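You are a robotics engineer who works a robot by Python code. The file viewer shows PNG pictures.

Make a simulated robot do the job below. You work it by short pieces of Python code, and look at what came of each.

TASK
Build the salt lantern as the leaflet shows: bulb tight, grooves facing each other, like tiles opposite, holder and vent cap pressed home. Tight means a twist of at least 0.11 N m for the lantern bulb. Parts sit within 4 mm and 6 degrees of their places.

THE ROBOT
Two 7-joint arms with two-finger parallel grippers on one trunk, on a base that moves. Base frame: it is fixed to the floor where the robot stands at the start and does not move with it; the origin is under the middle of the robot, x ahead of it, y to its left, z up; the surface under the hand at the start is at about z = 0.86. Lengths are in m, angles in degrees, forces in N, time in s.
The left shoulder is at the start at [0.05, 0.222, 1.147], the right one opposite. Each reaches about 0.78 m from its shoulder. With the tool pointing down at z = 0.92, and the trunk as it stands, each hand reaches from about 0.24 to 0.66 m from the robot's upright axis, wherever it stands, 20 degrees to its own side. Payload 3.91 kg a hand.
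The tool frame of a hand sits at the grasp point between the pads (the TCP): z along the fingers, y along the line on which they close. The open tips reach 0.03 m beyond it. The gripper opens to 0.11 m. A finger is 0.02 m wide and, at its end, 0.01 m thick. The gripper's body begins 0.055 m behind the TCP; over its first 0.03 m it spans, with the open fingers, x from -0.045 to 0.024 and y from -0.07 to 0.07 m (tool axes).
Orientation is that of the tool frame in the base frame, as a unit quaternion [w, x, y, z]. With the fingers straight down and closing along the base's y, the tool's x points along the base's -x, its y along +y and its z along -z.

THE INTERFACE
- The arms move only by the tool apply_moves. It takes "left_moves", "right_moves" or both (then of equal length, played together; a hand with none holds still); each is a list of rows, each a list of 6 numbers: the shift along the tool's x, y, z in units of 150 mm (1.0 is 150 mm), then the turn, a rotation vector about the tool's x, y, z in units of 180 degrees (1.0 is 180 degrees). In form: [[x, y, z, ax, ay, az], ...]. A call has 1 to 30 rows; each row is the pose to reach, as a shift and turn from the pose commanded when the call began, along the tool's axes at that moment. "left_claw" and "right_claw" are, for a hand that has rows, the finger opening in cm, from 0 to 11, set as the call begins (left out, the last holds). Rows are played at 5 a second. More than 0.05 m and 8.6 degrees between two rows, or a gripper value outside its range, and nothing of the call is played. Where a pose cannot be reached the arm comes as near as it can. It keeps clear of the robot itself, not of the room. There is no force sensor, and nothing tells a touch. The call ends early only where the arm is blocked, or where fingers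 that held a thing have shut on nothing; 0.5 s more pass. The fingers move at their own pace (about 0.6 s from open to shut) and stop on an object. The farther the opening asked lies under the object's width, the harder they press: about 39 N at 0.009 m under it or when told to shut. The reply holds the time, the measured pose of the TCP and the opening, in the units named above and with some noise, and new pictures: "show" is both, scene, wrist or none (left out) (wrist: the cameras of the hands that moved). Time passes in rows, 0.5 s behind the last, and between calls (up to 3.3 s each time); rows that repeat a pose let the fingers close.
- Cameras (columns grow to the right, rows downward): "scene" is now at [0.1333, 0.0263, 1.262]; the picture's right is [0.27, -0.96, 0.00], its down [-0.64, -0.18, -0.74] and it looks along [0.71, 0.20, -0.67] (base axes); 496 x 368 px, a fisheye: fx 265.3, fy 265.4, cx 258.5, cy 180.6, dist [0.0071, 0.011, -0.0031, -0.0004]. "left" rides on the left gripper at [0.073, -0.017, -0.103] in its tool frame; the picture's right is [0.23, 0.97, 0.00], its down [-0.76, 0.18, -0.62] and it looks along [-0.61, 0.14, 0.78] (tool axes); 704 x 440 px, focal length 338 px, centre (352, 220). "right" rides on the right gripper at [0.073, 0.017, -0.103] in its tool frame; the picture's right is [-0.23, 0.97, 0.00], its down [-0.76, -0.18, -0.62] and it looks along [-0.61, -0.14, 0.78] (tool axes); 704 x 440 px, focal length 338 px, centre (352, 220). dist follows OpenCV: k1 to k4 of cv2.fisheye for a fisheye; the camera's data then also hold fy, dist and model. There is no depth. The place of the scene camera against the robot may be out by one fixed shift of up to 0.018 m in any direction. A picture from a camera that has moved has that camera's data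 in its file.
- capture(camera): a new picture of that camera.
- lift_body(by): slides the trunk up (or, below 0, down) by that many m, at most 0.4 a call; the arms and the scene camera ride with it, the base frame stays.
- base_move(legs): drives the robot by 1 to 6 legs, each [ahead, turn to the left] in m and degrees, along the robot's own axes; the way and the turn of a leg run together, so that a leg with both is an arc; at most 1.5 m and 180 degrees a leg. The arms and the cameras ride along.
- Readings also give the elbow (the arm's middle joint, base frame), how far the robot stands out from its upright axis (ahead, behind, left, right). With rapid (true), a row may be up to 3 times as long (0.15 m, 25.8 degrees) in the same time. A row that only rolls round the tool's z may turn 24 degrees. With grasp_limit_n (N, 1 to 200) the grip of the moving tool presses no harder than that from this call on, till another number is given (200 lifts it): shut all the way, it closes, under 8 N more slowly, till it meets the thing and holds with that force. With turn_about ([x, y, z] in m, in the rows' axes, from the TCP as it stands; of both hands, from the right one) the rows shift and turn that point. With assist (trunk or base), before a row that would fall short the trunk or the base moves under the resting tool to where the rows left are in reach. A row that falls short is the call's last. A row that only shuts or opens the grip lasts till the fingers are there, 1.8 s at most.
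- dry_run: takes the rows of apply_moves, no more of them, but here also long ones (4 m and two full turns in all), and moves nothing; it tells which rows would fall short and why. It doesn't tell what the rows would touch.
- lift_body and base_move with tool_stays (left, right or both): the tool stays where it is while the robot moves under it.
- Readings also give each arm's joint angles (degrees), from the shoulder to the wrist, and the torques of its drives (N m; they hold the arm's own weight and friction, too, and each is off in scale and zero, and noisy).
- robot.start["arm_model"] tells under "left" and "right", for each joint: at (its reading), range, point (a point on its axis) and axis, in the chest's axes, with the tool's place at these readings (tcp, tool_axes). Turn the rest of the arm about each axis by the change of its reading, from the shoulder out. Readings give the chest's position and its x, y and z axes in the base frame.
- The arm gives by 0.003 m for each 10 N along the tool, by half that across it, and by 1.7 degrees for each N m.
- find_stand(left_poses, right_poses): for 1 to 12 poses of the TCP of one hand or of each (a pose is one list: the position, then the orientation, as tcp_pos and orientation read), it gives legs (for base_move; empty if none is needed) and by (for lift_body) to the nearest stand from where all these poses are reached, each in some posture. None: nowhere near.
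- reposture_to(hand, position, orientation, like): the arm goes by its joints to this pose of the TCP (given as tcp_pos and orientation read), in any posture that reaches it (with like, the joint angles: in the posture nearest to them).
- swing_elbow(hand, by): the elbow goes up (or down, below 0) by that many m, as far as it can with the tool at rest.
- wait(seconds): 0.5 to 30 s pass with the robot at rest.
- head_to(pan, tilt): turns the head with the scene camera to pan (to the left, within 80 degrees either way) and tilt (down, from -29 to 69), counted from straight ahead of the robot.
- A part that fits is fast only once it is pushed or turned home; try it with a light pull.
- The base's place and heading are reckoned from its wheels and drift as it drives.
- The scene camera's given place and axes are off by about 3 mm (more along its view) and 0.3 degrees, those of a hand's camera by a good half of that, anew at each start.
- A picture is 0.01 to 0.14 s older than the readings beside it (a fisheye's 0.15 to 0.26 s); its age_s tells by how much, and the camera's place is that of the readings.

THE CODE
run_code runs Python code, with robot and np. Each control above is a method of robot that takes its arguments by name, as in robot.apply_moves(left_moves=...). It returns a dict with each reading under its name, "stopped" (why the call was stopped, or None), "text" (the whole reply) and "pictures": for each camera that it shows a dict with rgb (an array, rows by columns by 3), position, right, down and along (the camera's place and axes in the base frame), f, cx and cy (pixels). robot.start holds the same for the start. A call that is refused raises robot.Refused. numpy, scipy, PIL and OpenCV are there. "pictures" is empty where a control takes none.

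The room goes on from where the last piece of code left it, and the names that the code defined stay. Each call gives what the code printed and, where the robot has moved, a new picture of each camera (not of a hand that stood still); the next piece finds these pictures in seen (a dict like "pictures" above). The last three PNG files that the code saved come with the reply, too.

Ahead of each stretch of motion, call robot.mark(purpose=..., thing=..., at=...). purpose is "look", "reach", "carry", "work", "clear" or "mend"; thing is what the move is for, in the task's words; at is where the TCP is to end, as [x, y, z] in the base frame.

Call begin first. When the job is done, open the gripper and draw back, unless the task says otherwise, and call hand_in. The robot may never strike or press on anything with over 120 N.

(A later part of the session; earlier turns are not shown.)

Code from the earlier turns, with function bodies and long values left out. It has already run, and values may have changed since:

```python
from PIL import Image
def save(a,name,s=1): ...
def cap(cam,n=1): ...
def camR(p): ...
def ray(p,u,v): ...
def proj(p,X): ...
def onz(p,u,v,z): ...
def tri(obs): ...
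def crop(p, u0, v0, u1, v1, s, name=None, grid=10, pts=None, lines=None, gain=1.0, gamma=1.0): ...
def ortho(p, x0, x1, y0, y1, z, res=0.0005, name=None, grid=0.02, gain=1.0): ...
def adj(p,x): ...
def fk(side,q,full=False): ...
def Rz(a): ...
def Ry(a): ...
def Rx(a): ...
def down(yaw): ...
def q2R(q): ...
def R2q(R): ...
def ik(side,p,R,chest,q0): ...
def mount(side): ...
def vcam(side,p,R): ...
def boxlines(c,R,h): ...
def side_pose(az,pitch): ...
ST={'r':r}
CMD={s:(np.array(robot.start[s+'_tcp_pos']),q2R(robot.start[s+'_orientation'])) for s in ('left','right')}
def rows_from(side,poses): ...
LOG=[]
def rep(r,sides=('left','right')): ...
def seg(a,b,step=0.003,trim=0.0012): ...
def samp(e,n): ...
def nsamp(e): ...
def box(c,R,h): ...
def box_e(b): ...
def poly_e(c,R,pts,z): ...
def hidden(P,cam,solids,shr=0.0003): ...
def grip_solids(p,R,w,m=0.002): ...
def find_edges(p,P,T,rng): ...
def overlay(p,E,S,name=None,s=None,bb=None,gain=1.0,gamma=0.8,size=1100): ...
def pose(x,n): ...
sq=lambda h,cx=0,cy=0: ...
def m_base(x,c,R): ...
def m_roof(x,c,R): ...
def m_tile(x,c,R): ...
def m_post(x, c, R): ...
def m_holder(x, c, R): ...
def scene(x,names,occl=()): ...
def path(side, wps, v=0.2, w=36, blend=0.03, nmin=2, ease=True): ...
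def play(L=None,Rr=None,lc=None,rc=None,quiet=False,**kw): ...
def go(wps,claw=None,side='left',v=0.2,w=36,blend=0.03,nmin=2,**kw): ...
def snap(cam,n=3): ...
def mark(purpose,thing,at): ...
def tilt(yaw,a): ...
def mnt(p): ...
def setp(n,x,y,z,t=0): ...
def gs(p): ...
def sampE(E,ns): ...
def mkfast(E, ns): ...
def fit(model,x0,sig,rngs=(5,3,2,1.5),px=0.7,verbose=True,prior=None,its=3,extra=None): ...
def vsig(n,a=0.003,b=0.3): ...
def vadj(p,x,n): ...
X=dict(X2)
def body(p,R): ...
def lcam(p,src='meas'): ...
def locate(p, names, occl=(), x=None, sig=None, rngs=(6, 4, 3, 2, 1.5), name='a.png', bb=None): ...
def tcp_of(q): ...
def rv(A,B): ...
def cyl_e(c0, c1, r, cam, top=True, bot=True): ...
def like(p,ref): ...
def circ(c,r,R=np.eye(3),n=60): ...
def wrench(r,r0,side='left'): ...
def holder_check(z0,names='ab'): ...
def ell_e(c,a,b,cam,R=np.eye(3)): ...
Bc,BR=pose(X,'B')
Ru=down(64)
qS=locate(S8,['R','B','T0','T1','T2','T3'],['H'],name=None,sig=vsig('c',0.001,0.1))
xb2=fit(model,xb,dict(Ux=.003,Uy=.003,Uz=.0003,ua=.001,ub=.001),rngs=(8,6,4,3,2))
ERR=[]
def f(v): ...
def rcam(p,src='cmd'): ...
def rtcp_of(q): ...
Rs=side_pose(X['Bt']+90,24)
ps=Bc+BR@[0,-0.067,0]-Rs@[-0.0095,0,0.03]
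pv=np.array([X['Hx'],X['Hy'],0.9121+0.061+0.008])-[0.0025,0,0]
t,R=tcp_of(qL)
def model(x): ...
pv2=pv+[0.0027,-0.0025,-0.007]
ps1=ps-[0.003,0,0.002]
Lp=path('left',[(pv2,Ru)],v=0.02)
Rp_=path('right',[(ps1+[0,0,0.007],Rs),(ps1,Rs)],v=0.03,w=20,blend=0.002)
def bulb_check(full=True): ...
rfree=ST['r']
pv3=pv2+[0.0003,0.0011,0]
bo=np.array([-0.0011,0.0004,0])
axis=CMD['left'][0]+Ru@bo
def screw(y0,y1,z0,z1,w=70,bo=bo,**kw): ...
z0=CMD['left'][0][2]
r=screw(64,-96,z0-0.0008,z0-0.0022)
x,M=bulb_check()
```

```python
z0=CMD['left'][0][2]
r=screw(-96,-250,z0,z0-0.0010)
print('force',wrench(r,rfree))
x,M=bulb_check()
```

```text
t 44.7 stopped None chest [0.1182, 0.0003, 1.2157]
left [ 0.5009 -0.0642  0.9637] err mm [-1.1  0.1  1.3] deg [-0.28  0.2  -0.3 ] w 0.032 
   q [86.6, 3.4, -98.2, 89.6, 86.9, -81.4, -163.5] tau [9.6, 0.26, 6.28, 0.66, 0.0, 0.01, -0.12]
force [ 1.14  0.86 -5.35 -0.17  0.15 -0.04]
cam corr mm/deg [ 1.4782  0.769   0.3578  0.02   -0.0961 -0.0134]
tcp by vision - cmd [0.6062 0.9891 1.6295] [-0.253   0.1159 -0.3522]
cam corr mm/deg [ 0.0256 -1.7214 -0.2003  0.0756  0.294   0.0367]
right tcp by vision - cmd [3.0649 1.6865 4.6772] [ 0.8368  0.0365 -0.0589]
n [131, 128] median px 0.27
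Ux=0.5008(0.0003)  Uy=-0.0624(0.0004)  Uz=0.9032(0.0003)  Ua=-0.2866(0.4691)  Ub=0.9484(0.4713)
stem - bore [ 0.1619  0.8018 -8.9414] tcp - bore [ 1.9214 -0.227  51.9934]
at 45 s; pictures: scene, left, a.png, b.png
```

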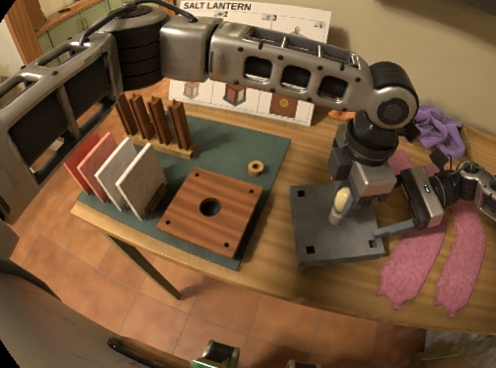

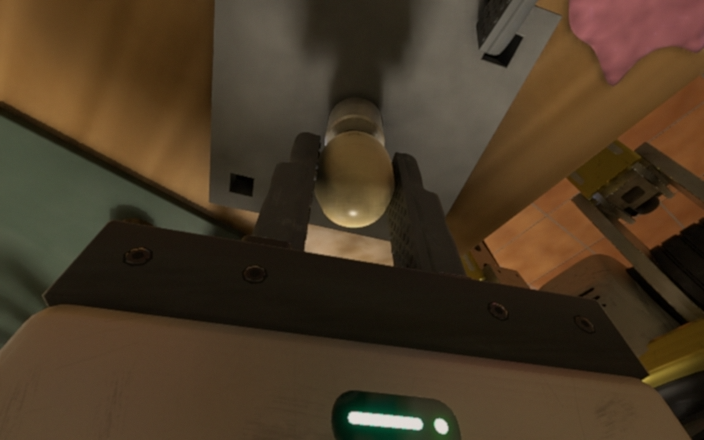

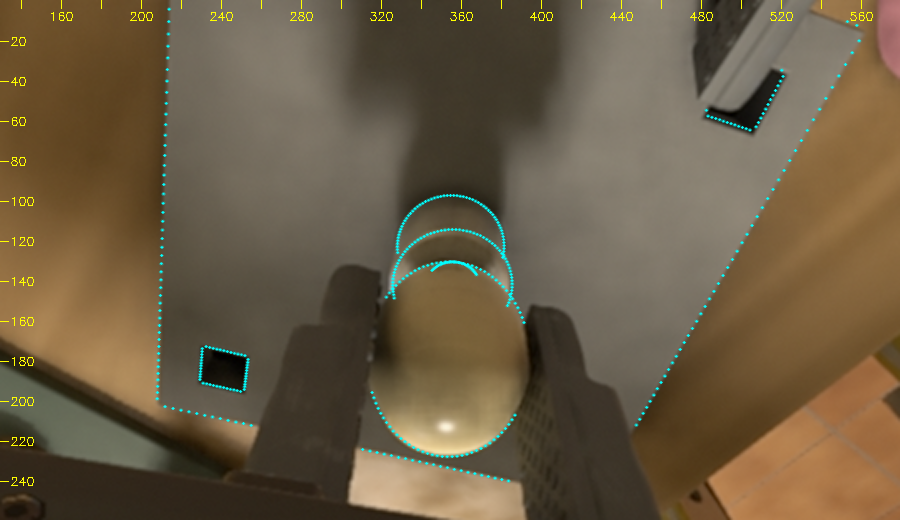

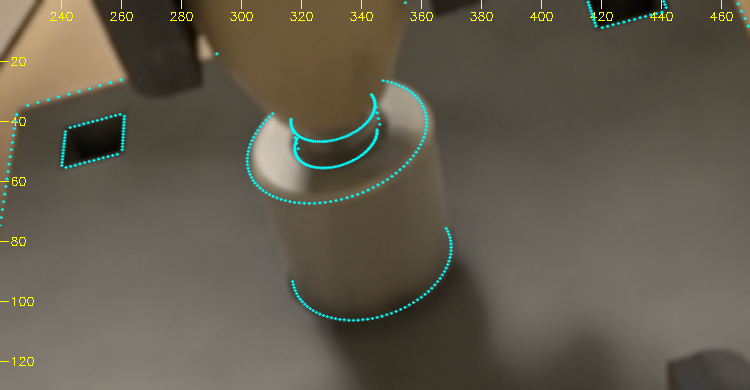

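```python
axis=np.array([X['Hx']-0.0002,X['Hy']-0.0008,0]);Z3=np.zeros(3)
zc=CMD['left'][0][2]+0.0015
play(L=[(CMD['left'][0]+[0,0,0.0015],CMD['left'][1])],lc=4.8,quiet=True)
r=screw(-250,64,zc,zc,w=105,bo=Z3)
r=play(L=[CMD['left']],lc=0,grasp_limit_n=10)
rfree=r
x,M=bulb_check()
r=screw(64,-96,zc-0.0005,zc-0.0018,bo=Z3)
print('force',wrench(r,rfree))
x,M=bulb_check()
```

```text
t 49.3 stopped None chest [0.1184, 0.0003, 1.2152]
left [ 0.5002 -0.0645  0.9641] err mm [-0.2 -0.5  0.2] deg [ 0.12 -0.19  0.27] w 0.0483 
   q [79.8, 3.7, -90.5, 89.8, 79.8, -88.9, 150.6] tau [10.59, -0.91, 7.68, 1.45, -0.01, 0.07, -0.02]
t 50.6 stopped None chest [0.1182, 0.0006, 1.2164]
left [ 0.5004 -0.0642  0.9642] err mm [-0.  -0.2  0.3] deg [-0.13 -0.22  0.27] w 0.0317 
   q [79.8, 3.8, -90.5, 90.1, 79.5, -88.8, 150.7] tau [10.71, -0.76, 8.1, 1.51, 0.1, 0.02, -0.08]
cam corr mm/deg [-0.4266 -0.6362  0.1029 -0.1875 -0.1695  0.0158]
tcp by vision - cmd [ 0.0189 -0.5812  0.6469] [ 0.0222 -0.38    0.1481]
cam corr mm/deg [-0.1328 -1.9137 -0.4156  0.1711  0.3388 -0.0475]
right tcp by vision - cmd [3.175  1.5864 4.5473] [ 0.9549 -0.0199 -0.0256]
n [147, 139] median px 0.25
Ux=0.5013(0.0003)  Uy=-0.0623(0.0004)  Uz=0.9048(0.0003)  Ua=0.8959(0.5067)  Ub=-0.2383(0.5073)
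stem - bore [ 0.7345  0.9087 -7.2652] tcp - bore [-0.1689 -1.5273 52.568 ]
t 53.8 stopped None chest [0.1194, -0.0, 1.2178]
left [ 0.5004 -0.0641  0.9635] err mm [-0.  -0.1  1.4] deg [-0.16  0.01 -0.32] w 0.0314 
   q [83.8, 3.8, -95.4, 90.1, 83.8, -84.1, -9.3] tau [11.12, -1.01, 7.87, 1.09, 0.12, -0.13, -0.13]
force [ 0.69  0.37  0.03  0.08  0.16 -0.05]
cam corr mm/deg [ 0.1096  3.0162 -0.6099 -0.2018 -0.0262 -0.0322]
tcp by vision - cmd [0.0904 2.5411 1.0537] [-0.367   0.0243 -0.3152]
cam corr mm/deg [ 0.5291 -0.75   -0.0819 -0.1007  0.0631  0.0748]
right tcp by vision - cmd [3.4238 2.1354 4.709 ] [ 0.7153  0.166  -0.0017]
n [147, 132] median px 0.27
Ux=0.5017(0.0003)  Uy=-0.0637(0.0004)  Uz=0.9026(0.0002)  Ua=-0.2645(0.6411)  Ub=-0.9167(0.4320)
stem - bore [ 1.1283 -0.4667 -9.4905] tcp - bore [-0.0609  1.8076 51.0823]
at 54 s; pictures: scene, left, a.png, b.png
```

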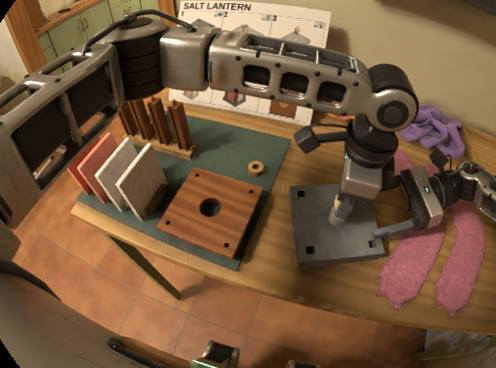

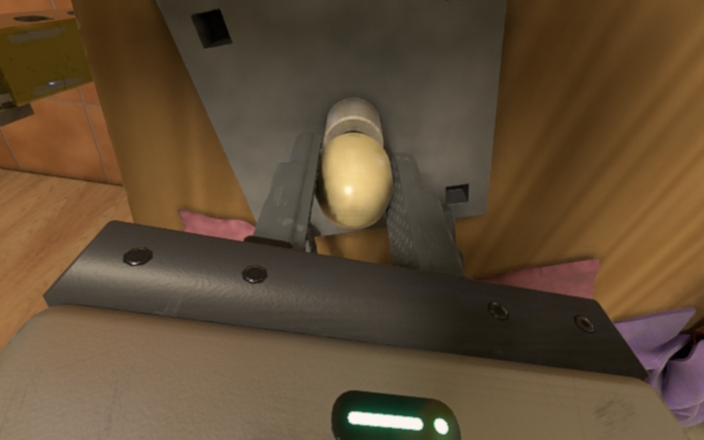

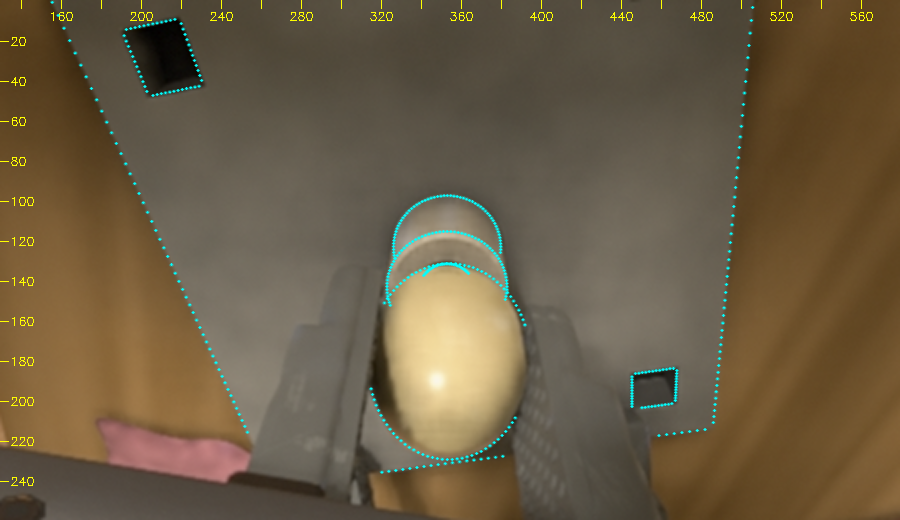

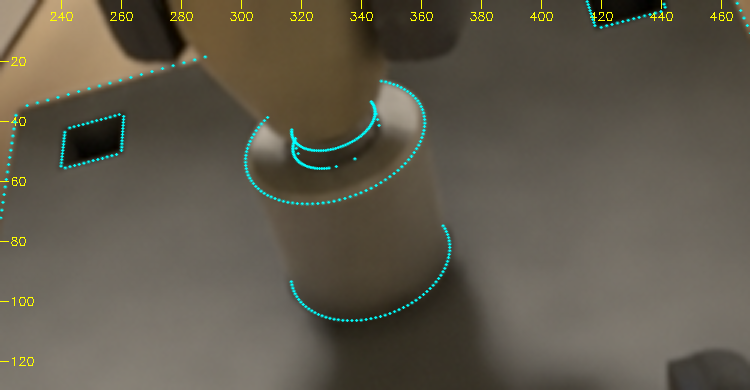

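```python
TL=np.array([0.0731,-0.0177,-0.1055])
z0=CMD['left'][0][2]
r=screw(-96,-250,z0-0.0003,z0-0.0016,bo=Z3,w=60)
print('force',wrench(r,rfree))
x,M=bulb_check()
crop(M[1][0],285,0,385,115,8,'c.png',gamma=0.7)
```

```text
t 57.0 stopped None chest [0.1179, 0.0018, 1.2164]
left [ 0.4995 -0.0653  0.9611] err mm [-0.9 -1.3  0.6] deg [ 0.19 -0.13 -0.21] w 0.0314 
   q [86.9, 3.0, -99.0, 89.6, 86.9, -81.0, -162.9] tau [9.88, 0.9, 6.46, 0.33, -0.19, -0.01, -0.14]
force [ 3.13  1.05 -5.02 -0.14  0.3  -0.05]
cam corr mm/deg [ 1.7593  1.375   0.7286 -0.0845  0.0915 -0.1917]
tcp by vision - cmd [0.6213 0.1036 1.439 ] [ 0.2846 -0.1256 -0.0025]
cam corr mm/deg [-0.0395 -1.8314 -0.2314  0.0955  0.3021  0.0727]
right tcp by vision - cmd [3.018  1.5181 4.6634] [ 0.8469  0.048  -0.0979]
n [133, 133] median px 0.20
Ux=0.5001(0.0003)  Uy=-0.0623(0.0004)  Uz=0.9007(0.0003)  Ua=-0.0660(0.5016)  Ub=-0.2446(0.4773)
stem - bore [ -0.4563   0.9467 -11.4112] tcp - bore [ 0.464  -0.8691 49.9278]
at 57 s; pictures: scene, left, a.png, b.png, c.png
```

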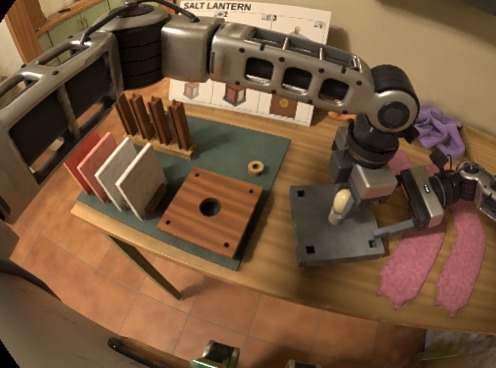

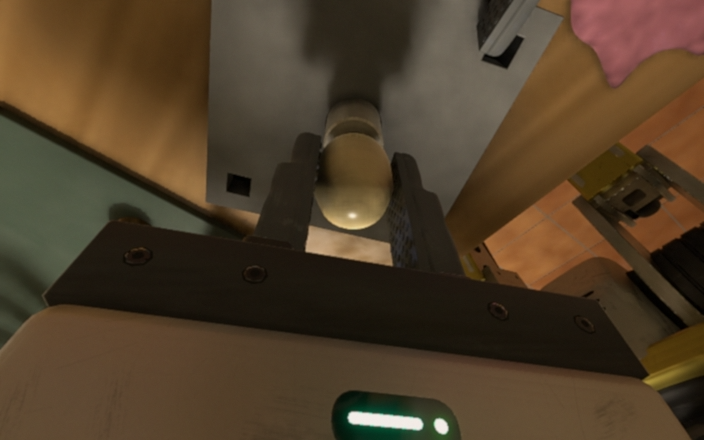

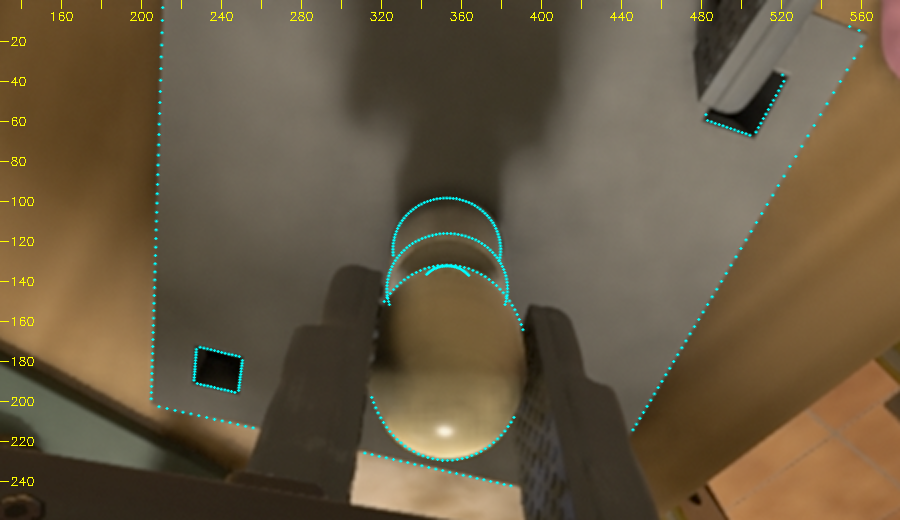

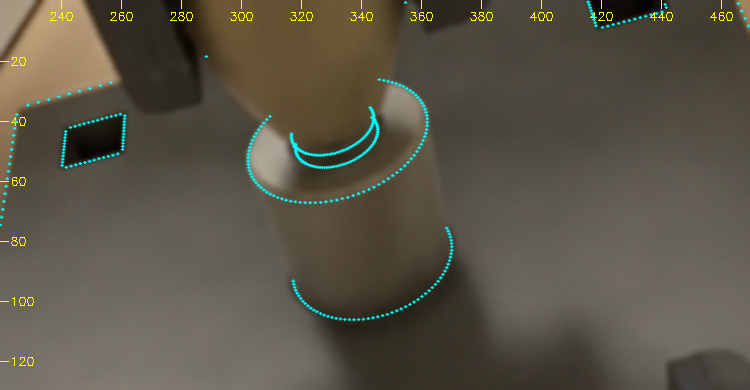

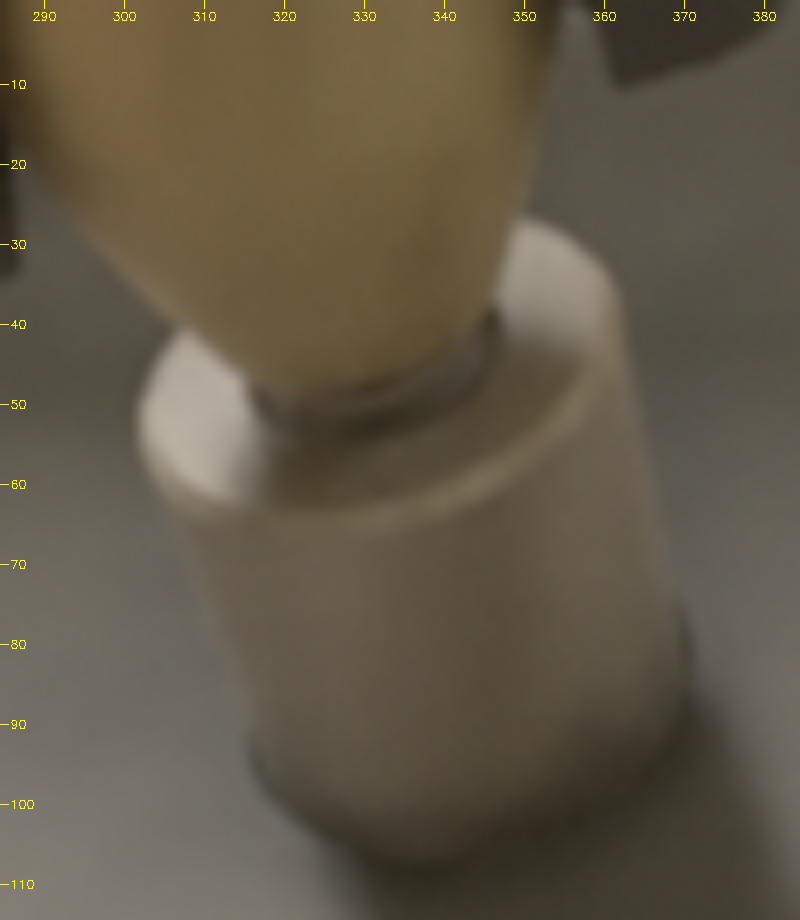

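```python
zc=CMD['left'][0][2]+0.0012
play(L=[(CMD['left'][0]+[0,0,0.0012],CMD['left'][1])],lc=4.8,quiet=True)
r=screw(-250,64,zc,zc,w=105,bo=Z3)
r=play(L=[CMD['left']],lc=0,grasp_limit_n=10)
rfree=r
r=screw(64,-76,zc-0.0005,zc-0.0016,bo=Z3,w=60)
print('force',wrench(r,rfree))
x,M=bulb_check()
crop(M[1][0],285,0,385,115,8,'c.png',gamma=0.7)
```

```text
t 61.4 stopped None chest [0.119, 0.0002, 1.2162]
left [ 0.5003 -0.063   0.9625] err mm [-0.1  1.   0.8] deg [0.04 0.16 0.17] w 0.0475 
   q [79.2, 3.8, -90.1, 89.6, 79.3, -89.2, 150.1] tau [10.87, -0.82, 8.28, 1.18, 0.07, -0.07, -0.02]
t 63.0 stopped None chest [0.1187, 0.0004, 1.2163]
left [ 0.5001 -0.0631  0.9624] err mm [-0.3  0.9  0.7] deg [0.   0.   0.17] w 0.0317 
   q [79.1, 3.7, -90.1, 89.5, 79.3, -89.2, 150.2] tau [10.9, -2.28, 8.01, 0.67, -0.23, 0.29, -0.1]
t 66.2 stopped None chest [0.1181, 0.0008, 1.2165]
left [ 0.4999 -0.0626  0.9599] err mm [-0.5  1.4 -0.2] deg [-0.09  0.07 -0.19] w 0.0316 
   q [83.5, 3.7, -95.3, 89.8, 83.6, -84.2, 10.6] tau [10.07, 0.66, 7.34, 0.72, -0.2, -0.11, -0.14]
force [ 0.01  3.85 -0.93 -0.33  0.06 -0.04]
cam corr mm/deg [ 0.4824 -0.217   1.6469 -0.0313  0.0672 -0.0435]
tcp by vision - cmd [0.139  1.1986 1.4883] [-0.1067  0.0336 -0.1163]
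cam corr mm/deg [-0.1352 -1.6903 -0.106   0.063   0.3155  0.0571]
right tcp by vision - cmd [2.9524 1.6042 4.7477] [ 0.821   0.0233 -0.0836]
n [140, 127] median px 0.24
Ux=0.5011(0.0003)  Uy=-0.0642(0.0004)  Uz=0.9009(0.0002)  Ua=-1.0772(0.5821)  Ub=-0.4234(0.4895)
stem - bore [  0.5319  -0.9828 -11.2114] tcp - bore [-0.1025  0.4162 49.5673]
at 66 s; pictures: scene, left, a.png, b.png, c.png
```

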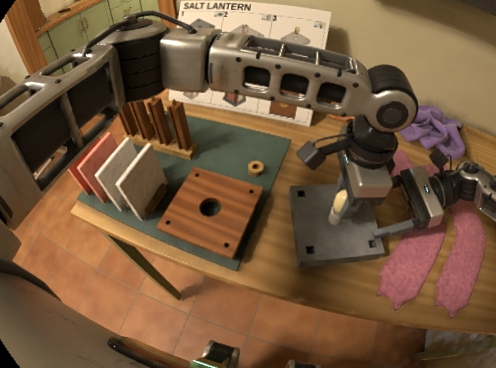

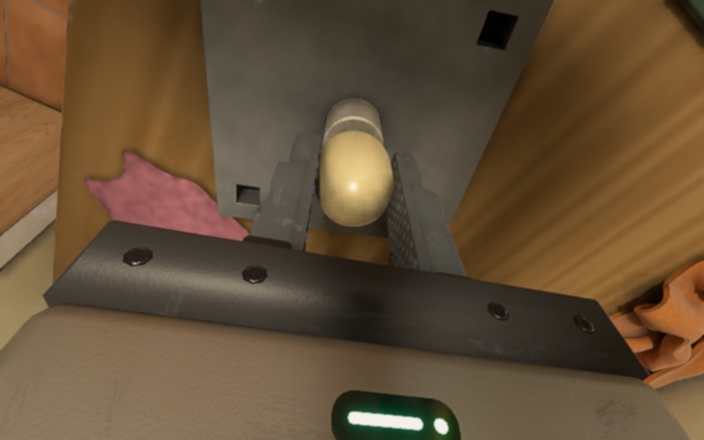

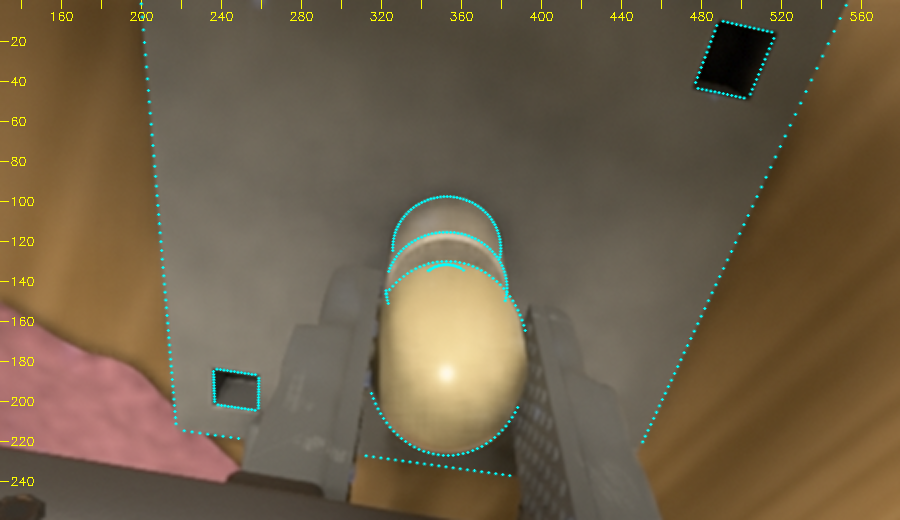

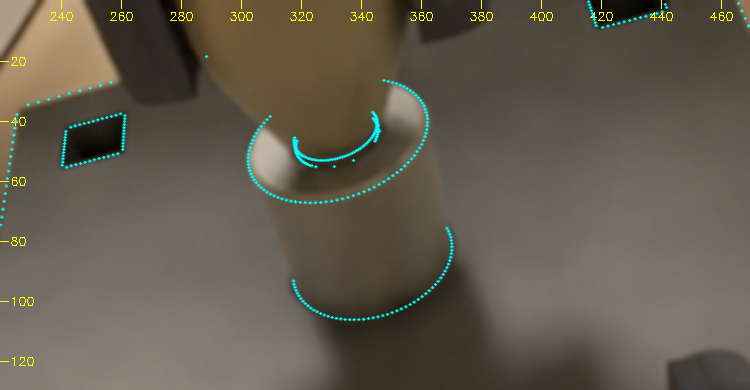

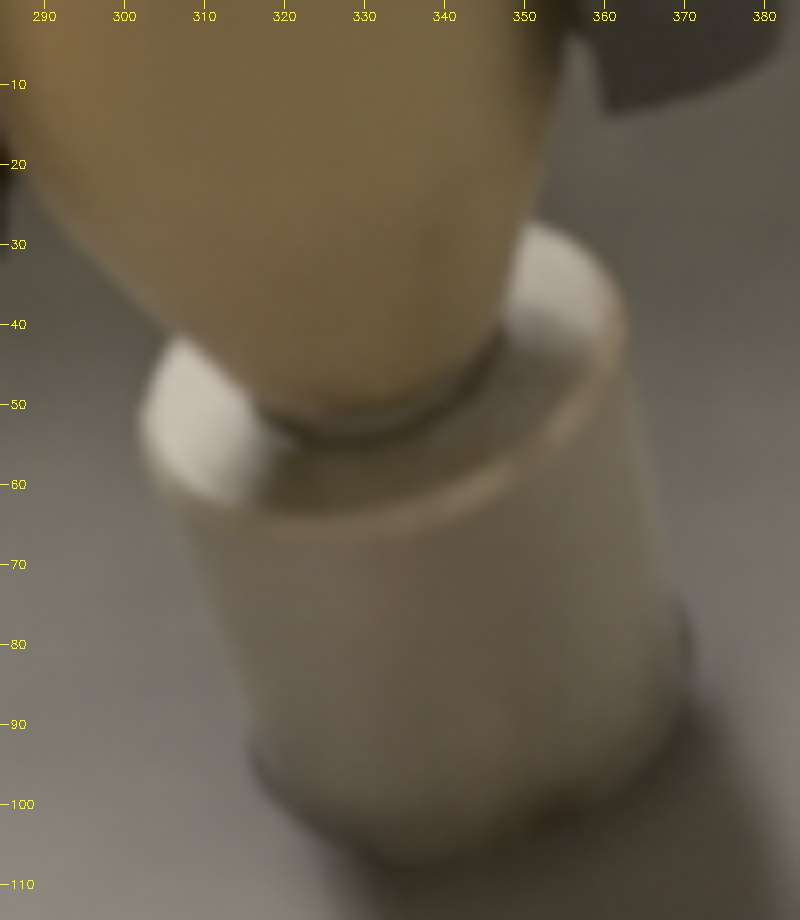

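```python
yaw=-76
for y1 in (-163,-250):
    z0=CMD['left'][0][2]
    r=screw(yaw,y1,z0,z0-0.0006,bo=Z3,w=55);yaw=y1
    if r['stopped'] or r['left_joint torques'][6]<-0.22: break
x,M=bulb_check()
crop(M[1][0],285,0,385,115,8,'c.png',gamma=0.7)
```

```text
t 68.7 stopped None chest [0.118, 0.0009, 1.216]
left [ 0.5007 -0.0634  0.9606] err mm [0.3 0.6 1.1] deg [ 0.    0.   -0.45] w 0.0316 
   q [85.8, 3.5, -97.9, 89.8, 85.8, -81.8, -76.4] tau [9.78, -0.44, 5.65, 0.09, -0.04, -0.05, -0.05]
t 71.0 stopped None chest [0.1174, 0.0, 1.217]
left [ 0.4995 -0.0626  0.9584] err mm [-0.9  1.4 -0.5] deg [-0.28  0.2   0.04] w 0.0316 
   q [87.0, 3.3, -99.3, 89.7, 87.3, -80.4, -163.0] tau [10.45, 0.15, 7.08, 0.0, -0.08, -0.32, -0.06]
cam corr mm/deg [ 1.9602 -0.5497  1.6944 -0.1254 -0.0418 -0.0009]
tcp by vision - cmd [1.0138 1.0961 1.3577] [-0.1587  0.2379  0.0183]
cam corr mm/deg [-0.3827 -2.0572 -0.2272  0.1381  0.3892  0.036 ]
right tcp by vision - cmd [2.8434 1.4064 4.6754] [ 0.9048 -0.0364 -0.1141]
n [126, 113] median px 0.25
Ux=0.5002(0.0004)  Uy=-0.0625(0.0004)  Uz=0.8989(0.0004)  Ua=0.0485(0.4933)  Ub=0.5523(0.6063)
stem - bore [ -0.3513   0.7362 -13.2161] tcp - bore [ 0.8729 -0.0548 48.2743]
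at 71 s; pictures: scene, left, a.png, b.png, c.png
```

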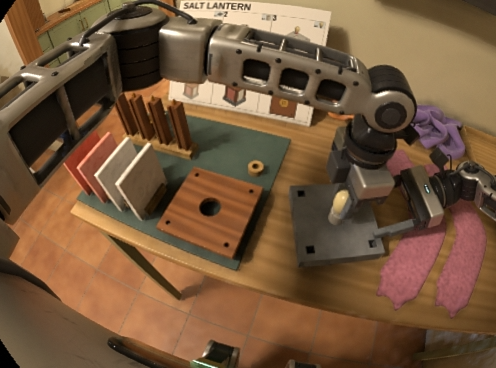

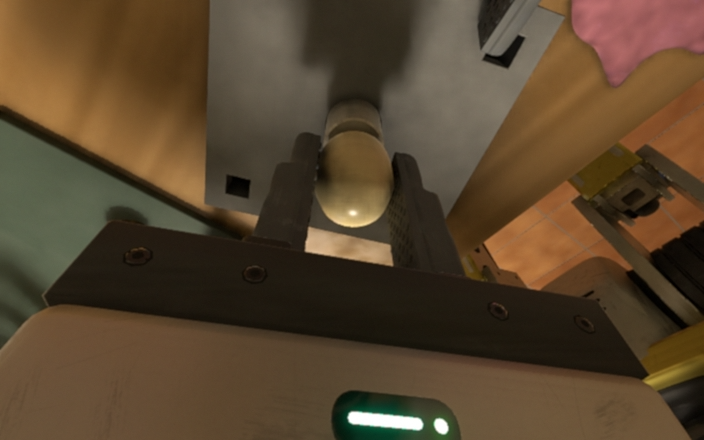

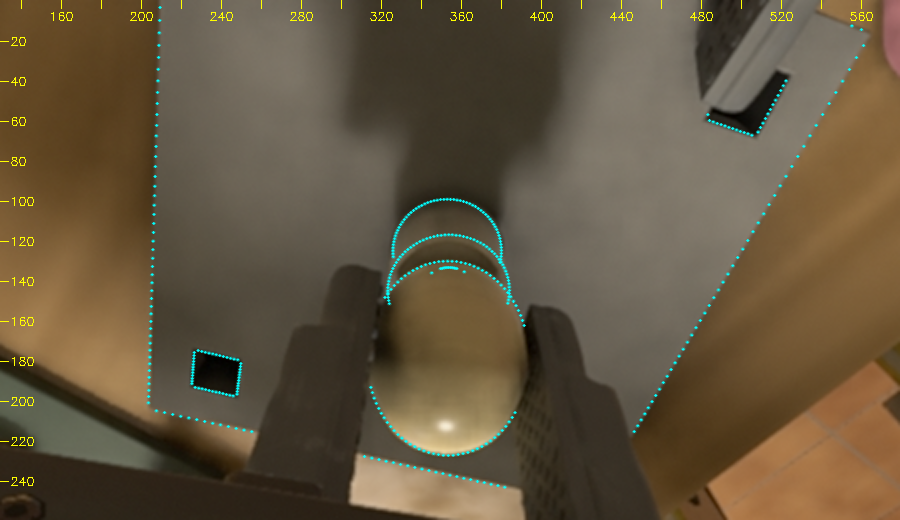

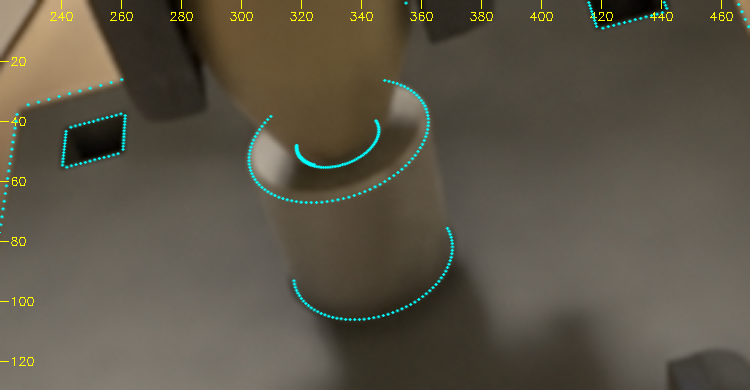

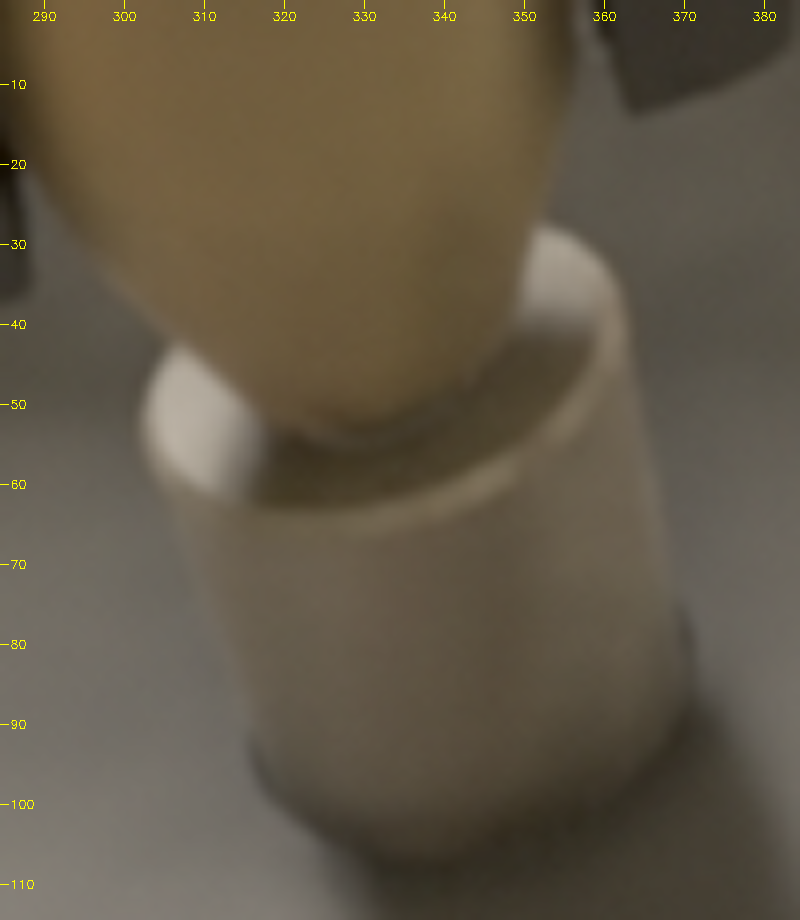

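```python
zc=CMD['left'][0][2]+0.0008
play(L=[(CMD['left'][0]+[0,0,0.0008],CMD['left'][1])],lc=4.8,quiet=True)
r=screw(-250,44,zc,zc,w=105,bo=Z3)
r=play(L=[CMD['left']],lc=0,grasp_limit_n=10)
rfree=r;yaw=44
for y1 in (-36,-96,-156):
    z0=CMD['left'][0][2]
    r=screw(yaw,y1,z0,z0-0.0006,bo=Z3,w=50);yaw=y1
    if r['stopped'] or r['left_joint torques'][6]<-0.2: break
x,M=bulb_check()
crop(M[1][0],285,0,385,115,8,'c.png',gamma=0.7)
```

```text
t 75.3 stopped None chest [0.1178, -0.0003, 1.2164]
left [ 0.499  -0.0638  0.9595] err mm [-1.4  0.2 -0.2] deg [ 0.24 -0.28 -0.06] w 0.0476 
   q [80.3, 3.8, -92.0, 89.9, 80.2, -87.6, 130.6] tau [10.68, -0.7, 8.47, 1.3, -0.02, -0.08, -0.02]
t 76.7 stopped None chest [0.1177, -0.0004, 1.2164]
left [ 0.4994 -0.0637  0.9597] err mm [-1.   0.3  0. ] deg [ 0.13 -0.32 -0.06] w 0.032 
   q [80.3, 3.9, -91.9, 90.0, 80.1, -87.5, 130.6] tau [11.01, 0.23, 8.23, 0.68, -0.16, -0.09, -0.13]
t 79.2 stopped None chest [0.1177, -0.0004, 1.2167]
left [ 0.5022 -0.0643  0.959 ] err mm [ 1.8 -0.3 -0.1] deg [0.07 0.22 0.11] w 0.032 
   q [83.2, 3.6, -95.2, 89.4, 83.5, -84.3, 50.6] tau [11.78, -0.09, 7.91, 0.31, -0.11, -0.36, -0.13]
t 81.1 stopped None chest [0.1169, 0.001, 1.2178]
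left [ 0.5018 -0.0642  0.9586] err mm [ 1.4 -0.2  0.1] deg [-0.09 -0.08  0.09] w 0.032 
   q [84.3, 3.4, -96.7, 89.6, 84.3, -83.0, -9.1] tau [11.47, -2.08, 8.3, 0.64, -0.05, 0.07, -0.3]
cam corr mm/deg [-1.3266  1.7233 -0.0628 -0.0679  0.0409  0.1829]
tcp by vision - cmd [0.2018 1.4125 0.1283] [-0.1341 -0.2299 -0.0326]
cam corr mm/deg [ 0.4198 -1.6505 -0.4314  0.1005  0.1801  0.0508]
right tcp by vision - cmd [3.3234 1.7557 4.5247] [ 0.8475  0.1483 -0.025 ]
n [138, 109] median px 0.21
Ux=0.5009(0.0005)  Uy=-0.0646(0.0004)  Uz=0.8973(0.0006)  Ua=-0.5938(0.7373)  Ub=0.2760(0.5868)
stem - bore [  0.2962  -1.414  -14.7947] tcp - bore [-0.0092  0.6466 46.5712]
at 81 s; pictures: scene, left, a.png, b.png, c.png
```

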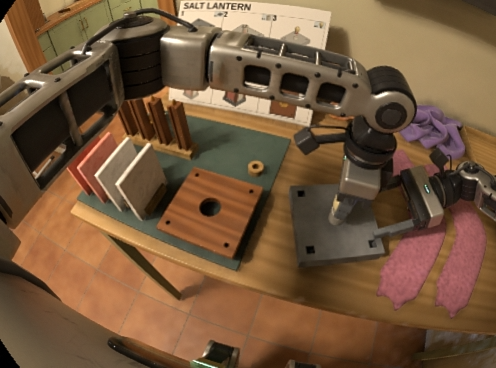

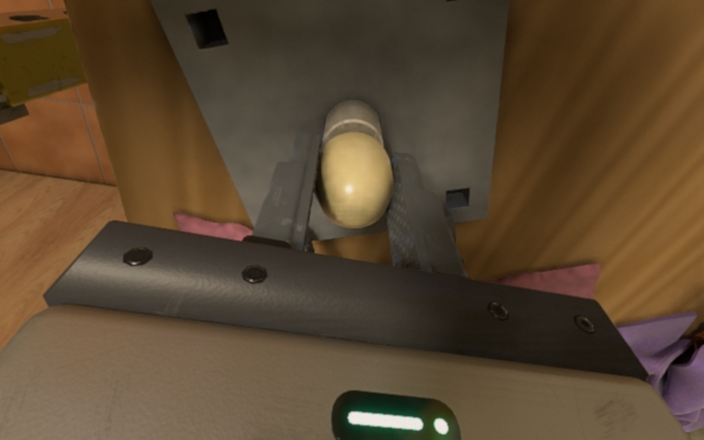

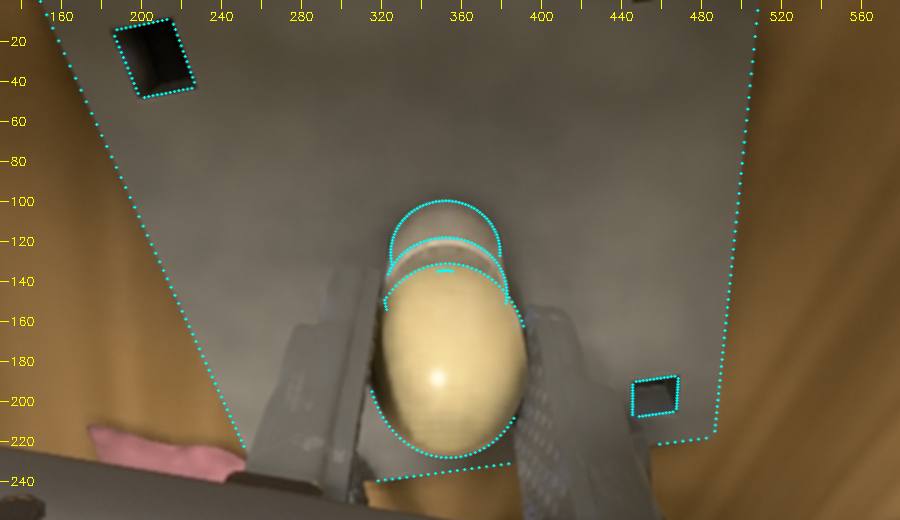

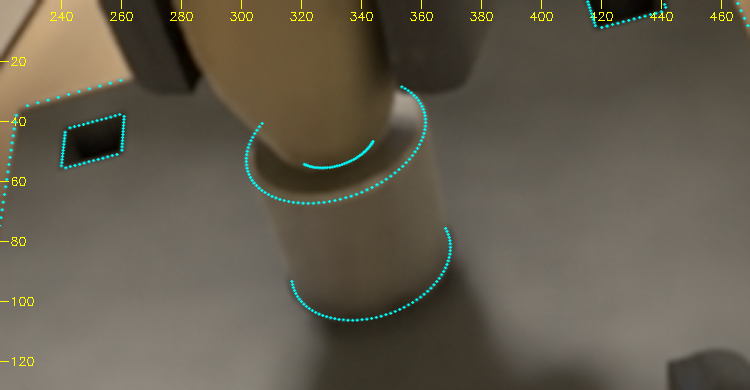

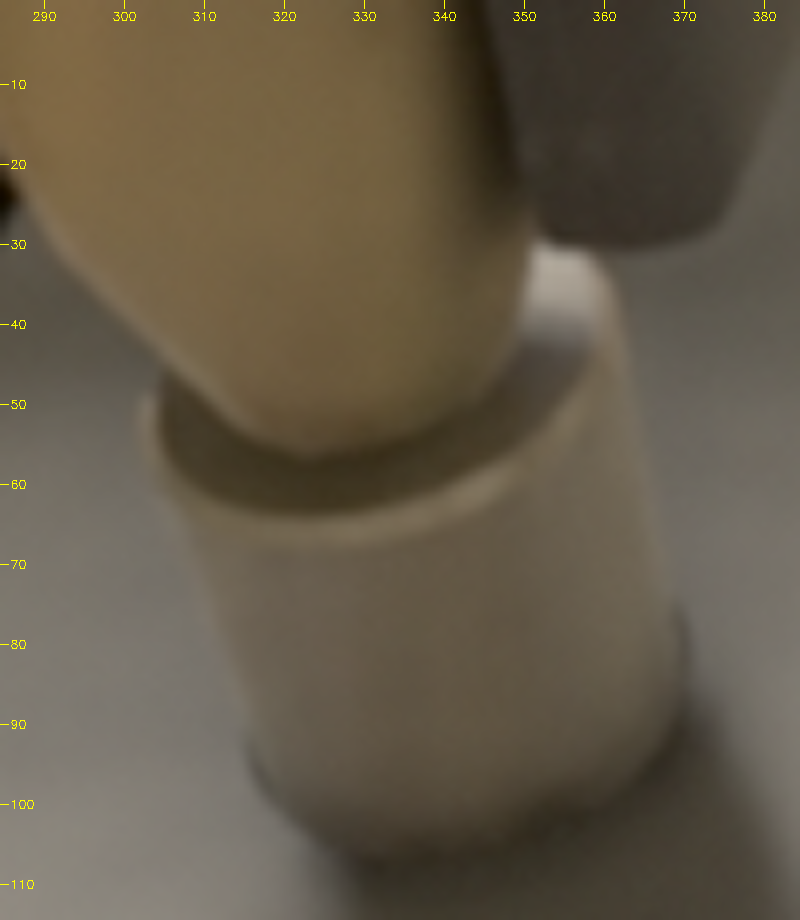

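```python
z0=CMD['left'][0][2]
r=screw(-96,-102,z0,z0,bo=Z3,w=20);yaw=-102
print([ (l[0]['time_s'],l[0]['left_joint torques'][6]) for l in LOG])
```

```text
t 81.9 stopped None chest [0.1171, 0.0008, 1.2178]
left [ 0.5021 -0.0641  0.9587] err mm [ 1.7 -0.1  0.2] deg [-0.14  0.18  0.23] w 0.032 
   q [84.3, 3.6, -96.6, 89.6, 84.5, -82.9, -15.0] tau [10.72, -0.27, 8.16, 1.04, 0.02, -0.08, -0.31]
[(7.9, -0.05), (12.1, 0.0), (13.4, -0.06), (15.2, -0.08), (16.8, -0.05), (17.3, -0.01), (21.3, -0.02), (23.2, -0.05), (24.3, -0.13), (25.1, -0.03), (26.3, -0.11), (27.0, -0.1), (30.3, -0.02), (31.1, -0.02), (32.5, -0.07), (35.5, -0.04), (37.3, -0.07), (38.6, -0.13), (41.8, -0.13), (44.7, -0.12), (45.4, -0.01), (49.3, -0.02), (50.6, -0.08), (53.8, -0.13), (57.0, -0.14), (57.7, 0.0), (61.4, -0.02), (63.0, -0.1), (66.2, -0.14), (68.7, -0.05), (71.0, -0.06), (71.6, 0.0), (75.3, -0.02), (76.7, -0.13), (79.2, -0.13), (81.1, -0.3), (81.9, -0.31)]
at 82 s; pictures: scene, left
```

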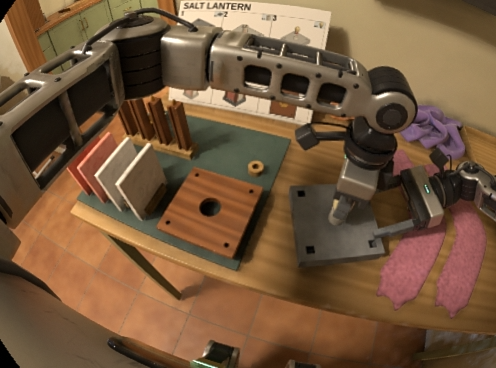

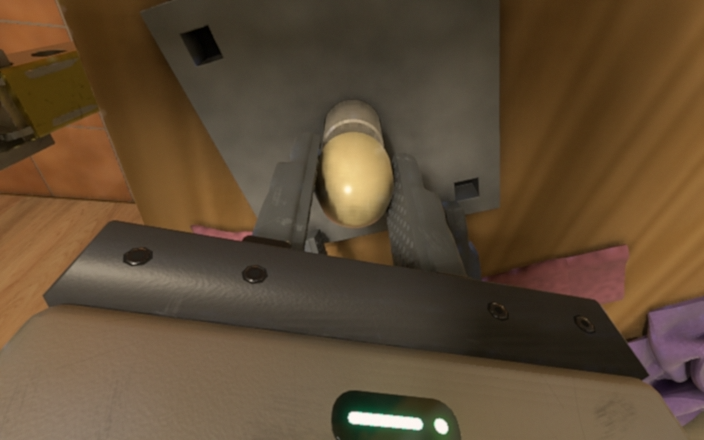

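```python
mark('clear','bulb',CMD['left'][0]+[0,0,0.05])
play(L=[CMD['left']],lc=5.0,quiet=True,grasp_limit_n=200)
MAT=-5.85
RW=(Bc+BR@[0.003,-0.2,0]+[0,0,0.1135],side_pose(X['Bt']+90,0.5))
def post_grasp(i): return pose(X,'P%d'%i)[0]*[1,1,0]+[0,0,0.993]
Rp0=down(MAT-90);pp0=post_grasp(0)
mark('reach','first post',pp0)
pc=CMD['left'][0]
Lp=path('left',[(pc+[0,0,0.075],down(-101)),(pp0+[0,0,0.075],Rp0),(pp0+[0,0,0.035],Rp0)],v=0.18,blend=0.025)
Rp_=path('right',[(CMD['right'][0]+[0,0,0.02],Rs),RW],v=0.12)
r=play(L=Lp,Rr=Rp_,rc=11)
L11=lcam(snap('left'),'cmd');R11=rcam(snap('right',4));S11=like(snap('scene',4),qS)
q=locate(L11,['P0','R'],['P1'],rngs=(10,6,4,3,2,1.5),sig=vsig('c',0.002,0.2))
t,R=tcp_of(q);print('tcp by vision - cmd',(t-CMD['left'][0])*1000,rv(R,CMD['left'][1]))
```

```text
t 86.1 stopped None chest [0.1188, 0.0008, 1.2141]
left [0.6054 0.2805 1.0282] err mm [-1.   0.3  0.2] deg [-0.24  0.09  0.01] w 0.05 
   q [90.8, 52.0, -90.2, 90.4, 90.8, -90.4, -57.4] tau [10.74, -0.92, 7.91, 0.54, 0.02, -0.04, 0.01]
right [ 0.5606 -0.2541  1.0023] err mm [-0.3 -0.3  1.3] deg [ 0.03  0.08 -0.34] w 0.11 
   q [56.8, 49.8, -73.8, 55.2, -16.4, 101.2, -110.3] tau [11.18, 4.67, 4.65, 1.92, 0.9, 0.45, 0.07]
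cam corr mm/deg [ 0.2965  0.9712  0.4437 -0.3461 -0.1068 -0.0488]
tcp by vision - cmd [0.1316 0.309  0.8988] [-0.3577  0.0693 -0.0288]
at 86 s; pictures: scene, right, left, a.png
```

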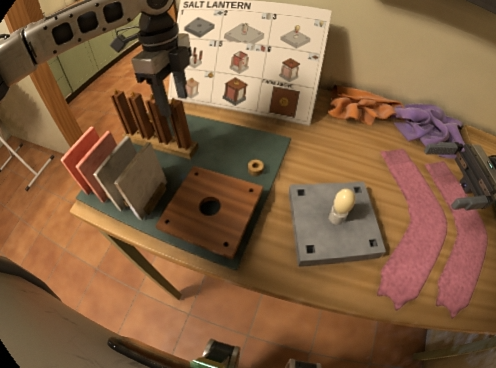

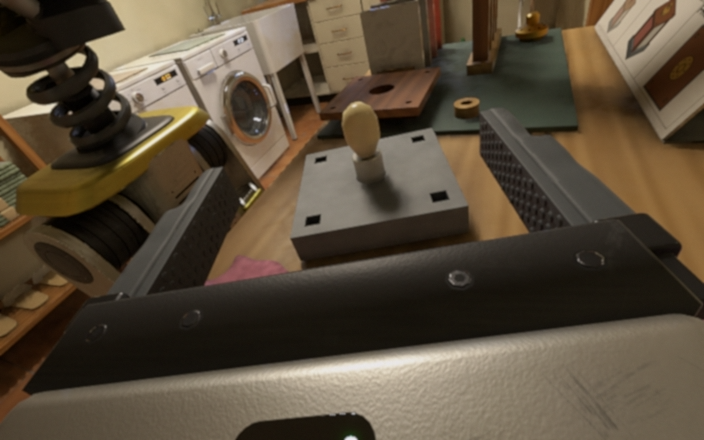

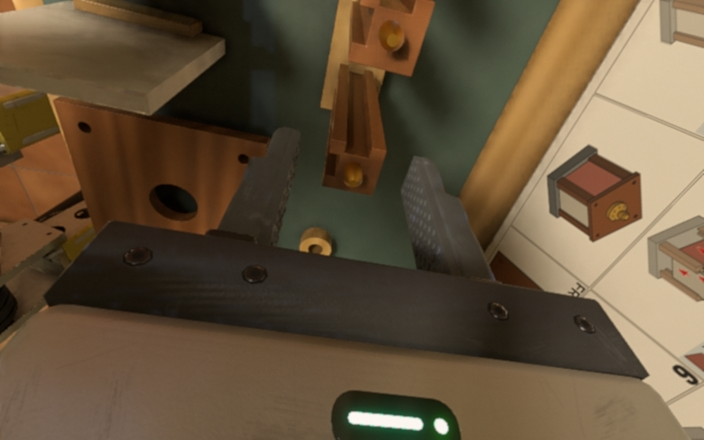

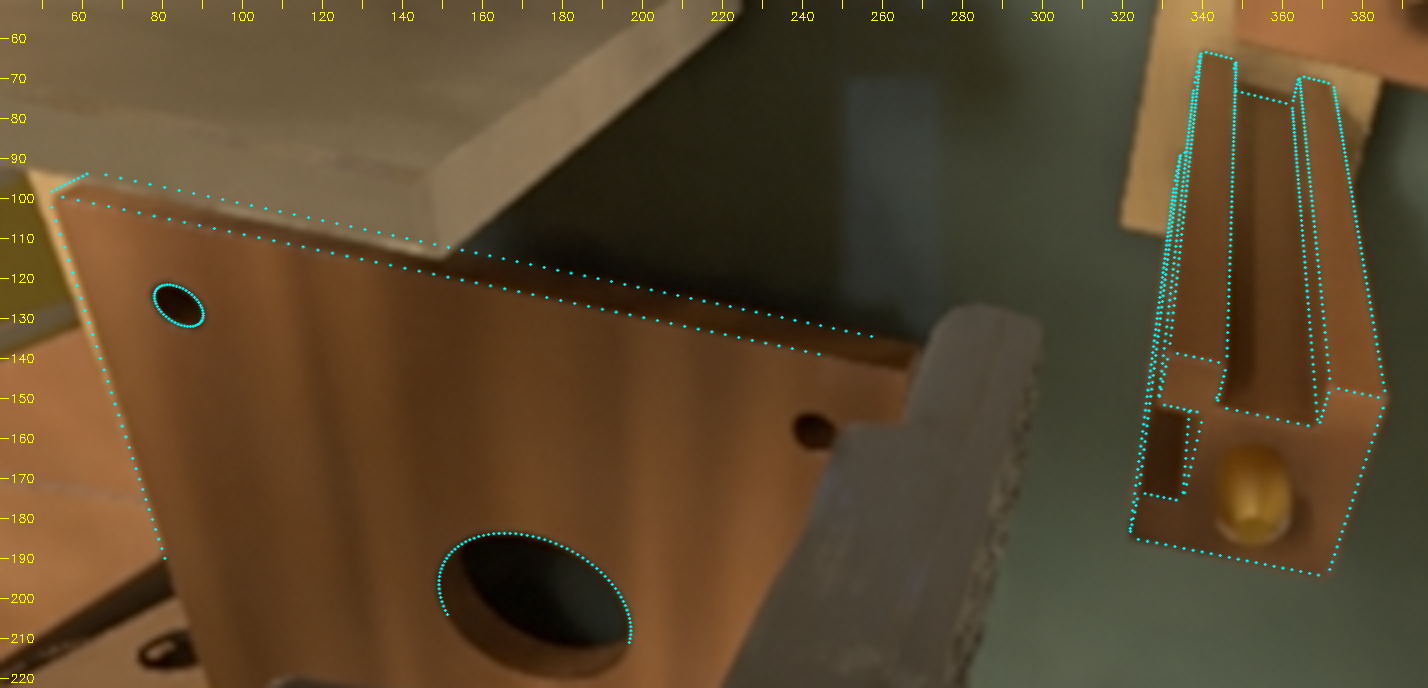

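```python
VV={'L':q,'R':R11,'S':S11}
def model(x):
    E,S=scene(x,['B','R','H','P0','P1','T0'],['T1','P2','P3'])
    return [(vadj(p,x,k),E,S+gs(p)) for k,p in VV.items()]
X={k:v for k,v in X.items() if k[0]!='_'}
x=fit(model,X,{'Bx':.002,'By':.002,'Bt':1,'pW':.001,'gW':.001,'gD':.0005,'pH':.001,**vsig('L',0.001,0.1),**vsig('R',0.003,0.3),**vsig('S',0.002,0.2)},rngs=(5,3,2,2,1.5))
RC=vadj(R11,x,'R');SC=vadj(S11,x,'S')
for k in ('Bx','By','Bt'): X[k]=x[k]
X['Hx']=X['Bx'];X['Hy']=X['By'];Bc,BR=pose(X,'B')
Image.fromarray(np.rot90(crop(L11,520,100,704,330,5,grid=0))).save('a.png')
SOCK={'A':(-1,1),'B':(-1,-1),'C':(1,-1),'D':(1,1)};PYAW={'C':0,'D':90,'A':-180,'B':-90}
def sock(n): return Bc+BR@np.r_[np.array(SOCK[n])*X['sp']/2,0]
r=go([(pp0,Rp0)],claw=4.0,v=0.1,quiet=True)
r=play(L=[CMD['left']],lc=0)
L12=lcam(snap('left'),'cmd')
q=locate(L12,['P0','R'],['P1','T0'],rngs=(10,6,4,3,2,1.5),sig=vsig('c',0.002,0.2),name='b.png')
t,R=tcp_of(q);print('tcp by vision - cmd',(t-CMD['left'][0])*1000,rv(R,CMD['left'][1]))
```

```text
n [440, 576, 783] median px 0.25
Bx=0.5011(0.0002)  By=-0.0632(0.0002)  Bt=16.8395(0.0927)  pW=0.0236(0.0001)  gW=0.0110(0.0001)  gD=0.0048(0.0001)  pH=0.1187(0.0002)
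t 87.9 stopped None chest [0.1175, -0.0011, 1.2187]
left [0.6081 0.2817 0.9929] err mm [ 1.7  1.5 -0.1] deg [-0.22  0.42 -0.06] w 0.0231 
   q [86.5, 51.5, -91.7, 89.1, 88.3, -85.6, -58.2] tau [11.23, -0.45, 8.44, 0.06, -0.06, 0.18, -0.12]
cam corr mm/deg [-0.424   1.8472  0.5096 -0.1145  0.2753 -0.1262]
tcp by vision - cmd [0.2039 1.7187 0.6629] [-0.0967 -0.1504  0.2699]
at 88 s; pictures: scene, left, a.png, b.png
```

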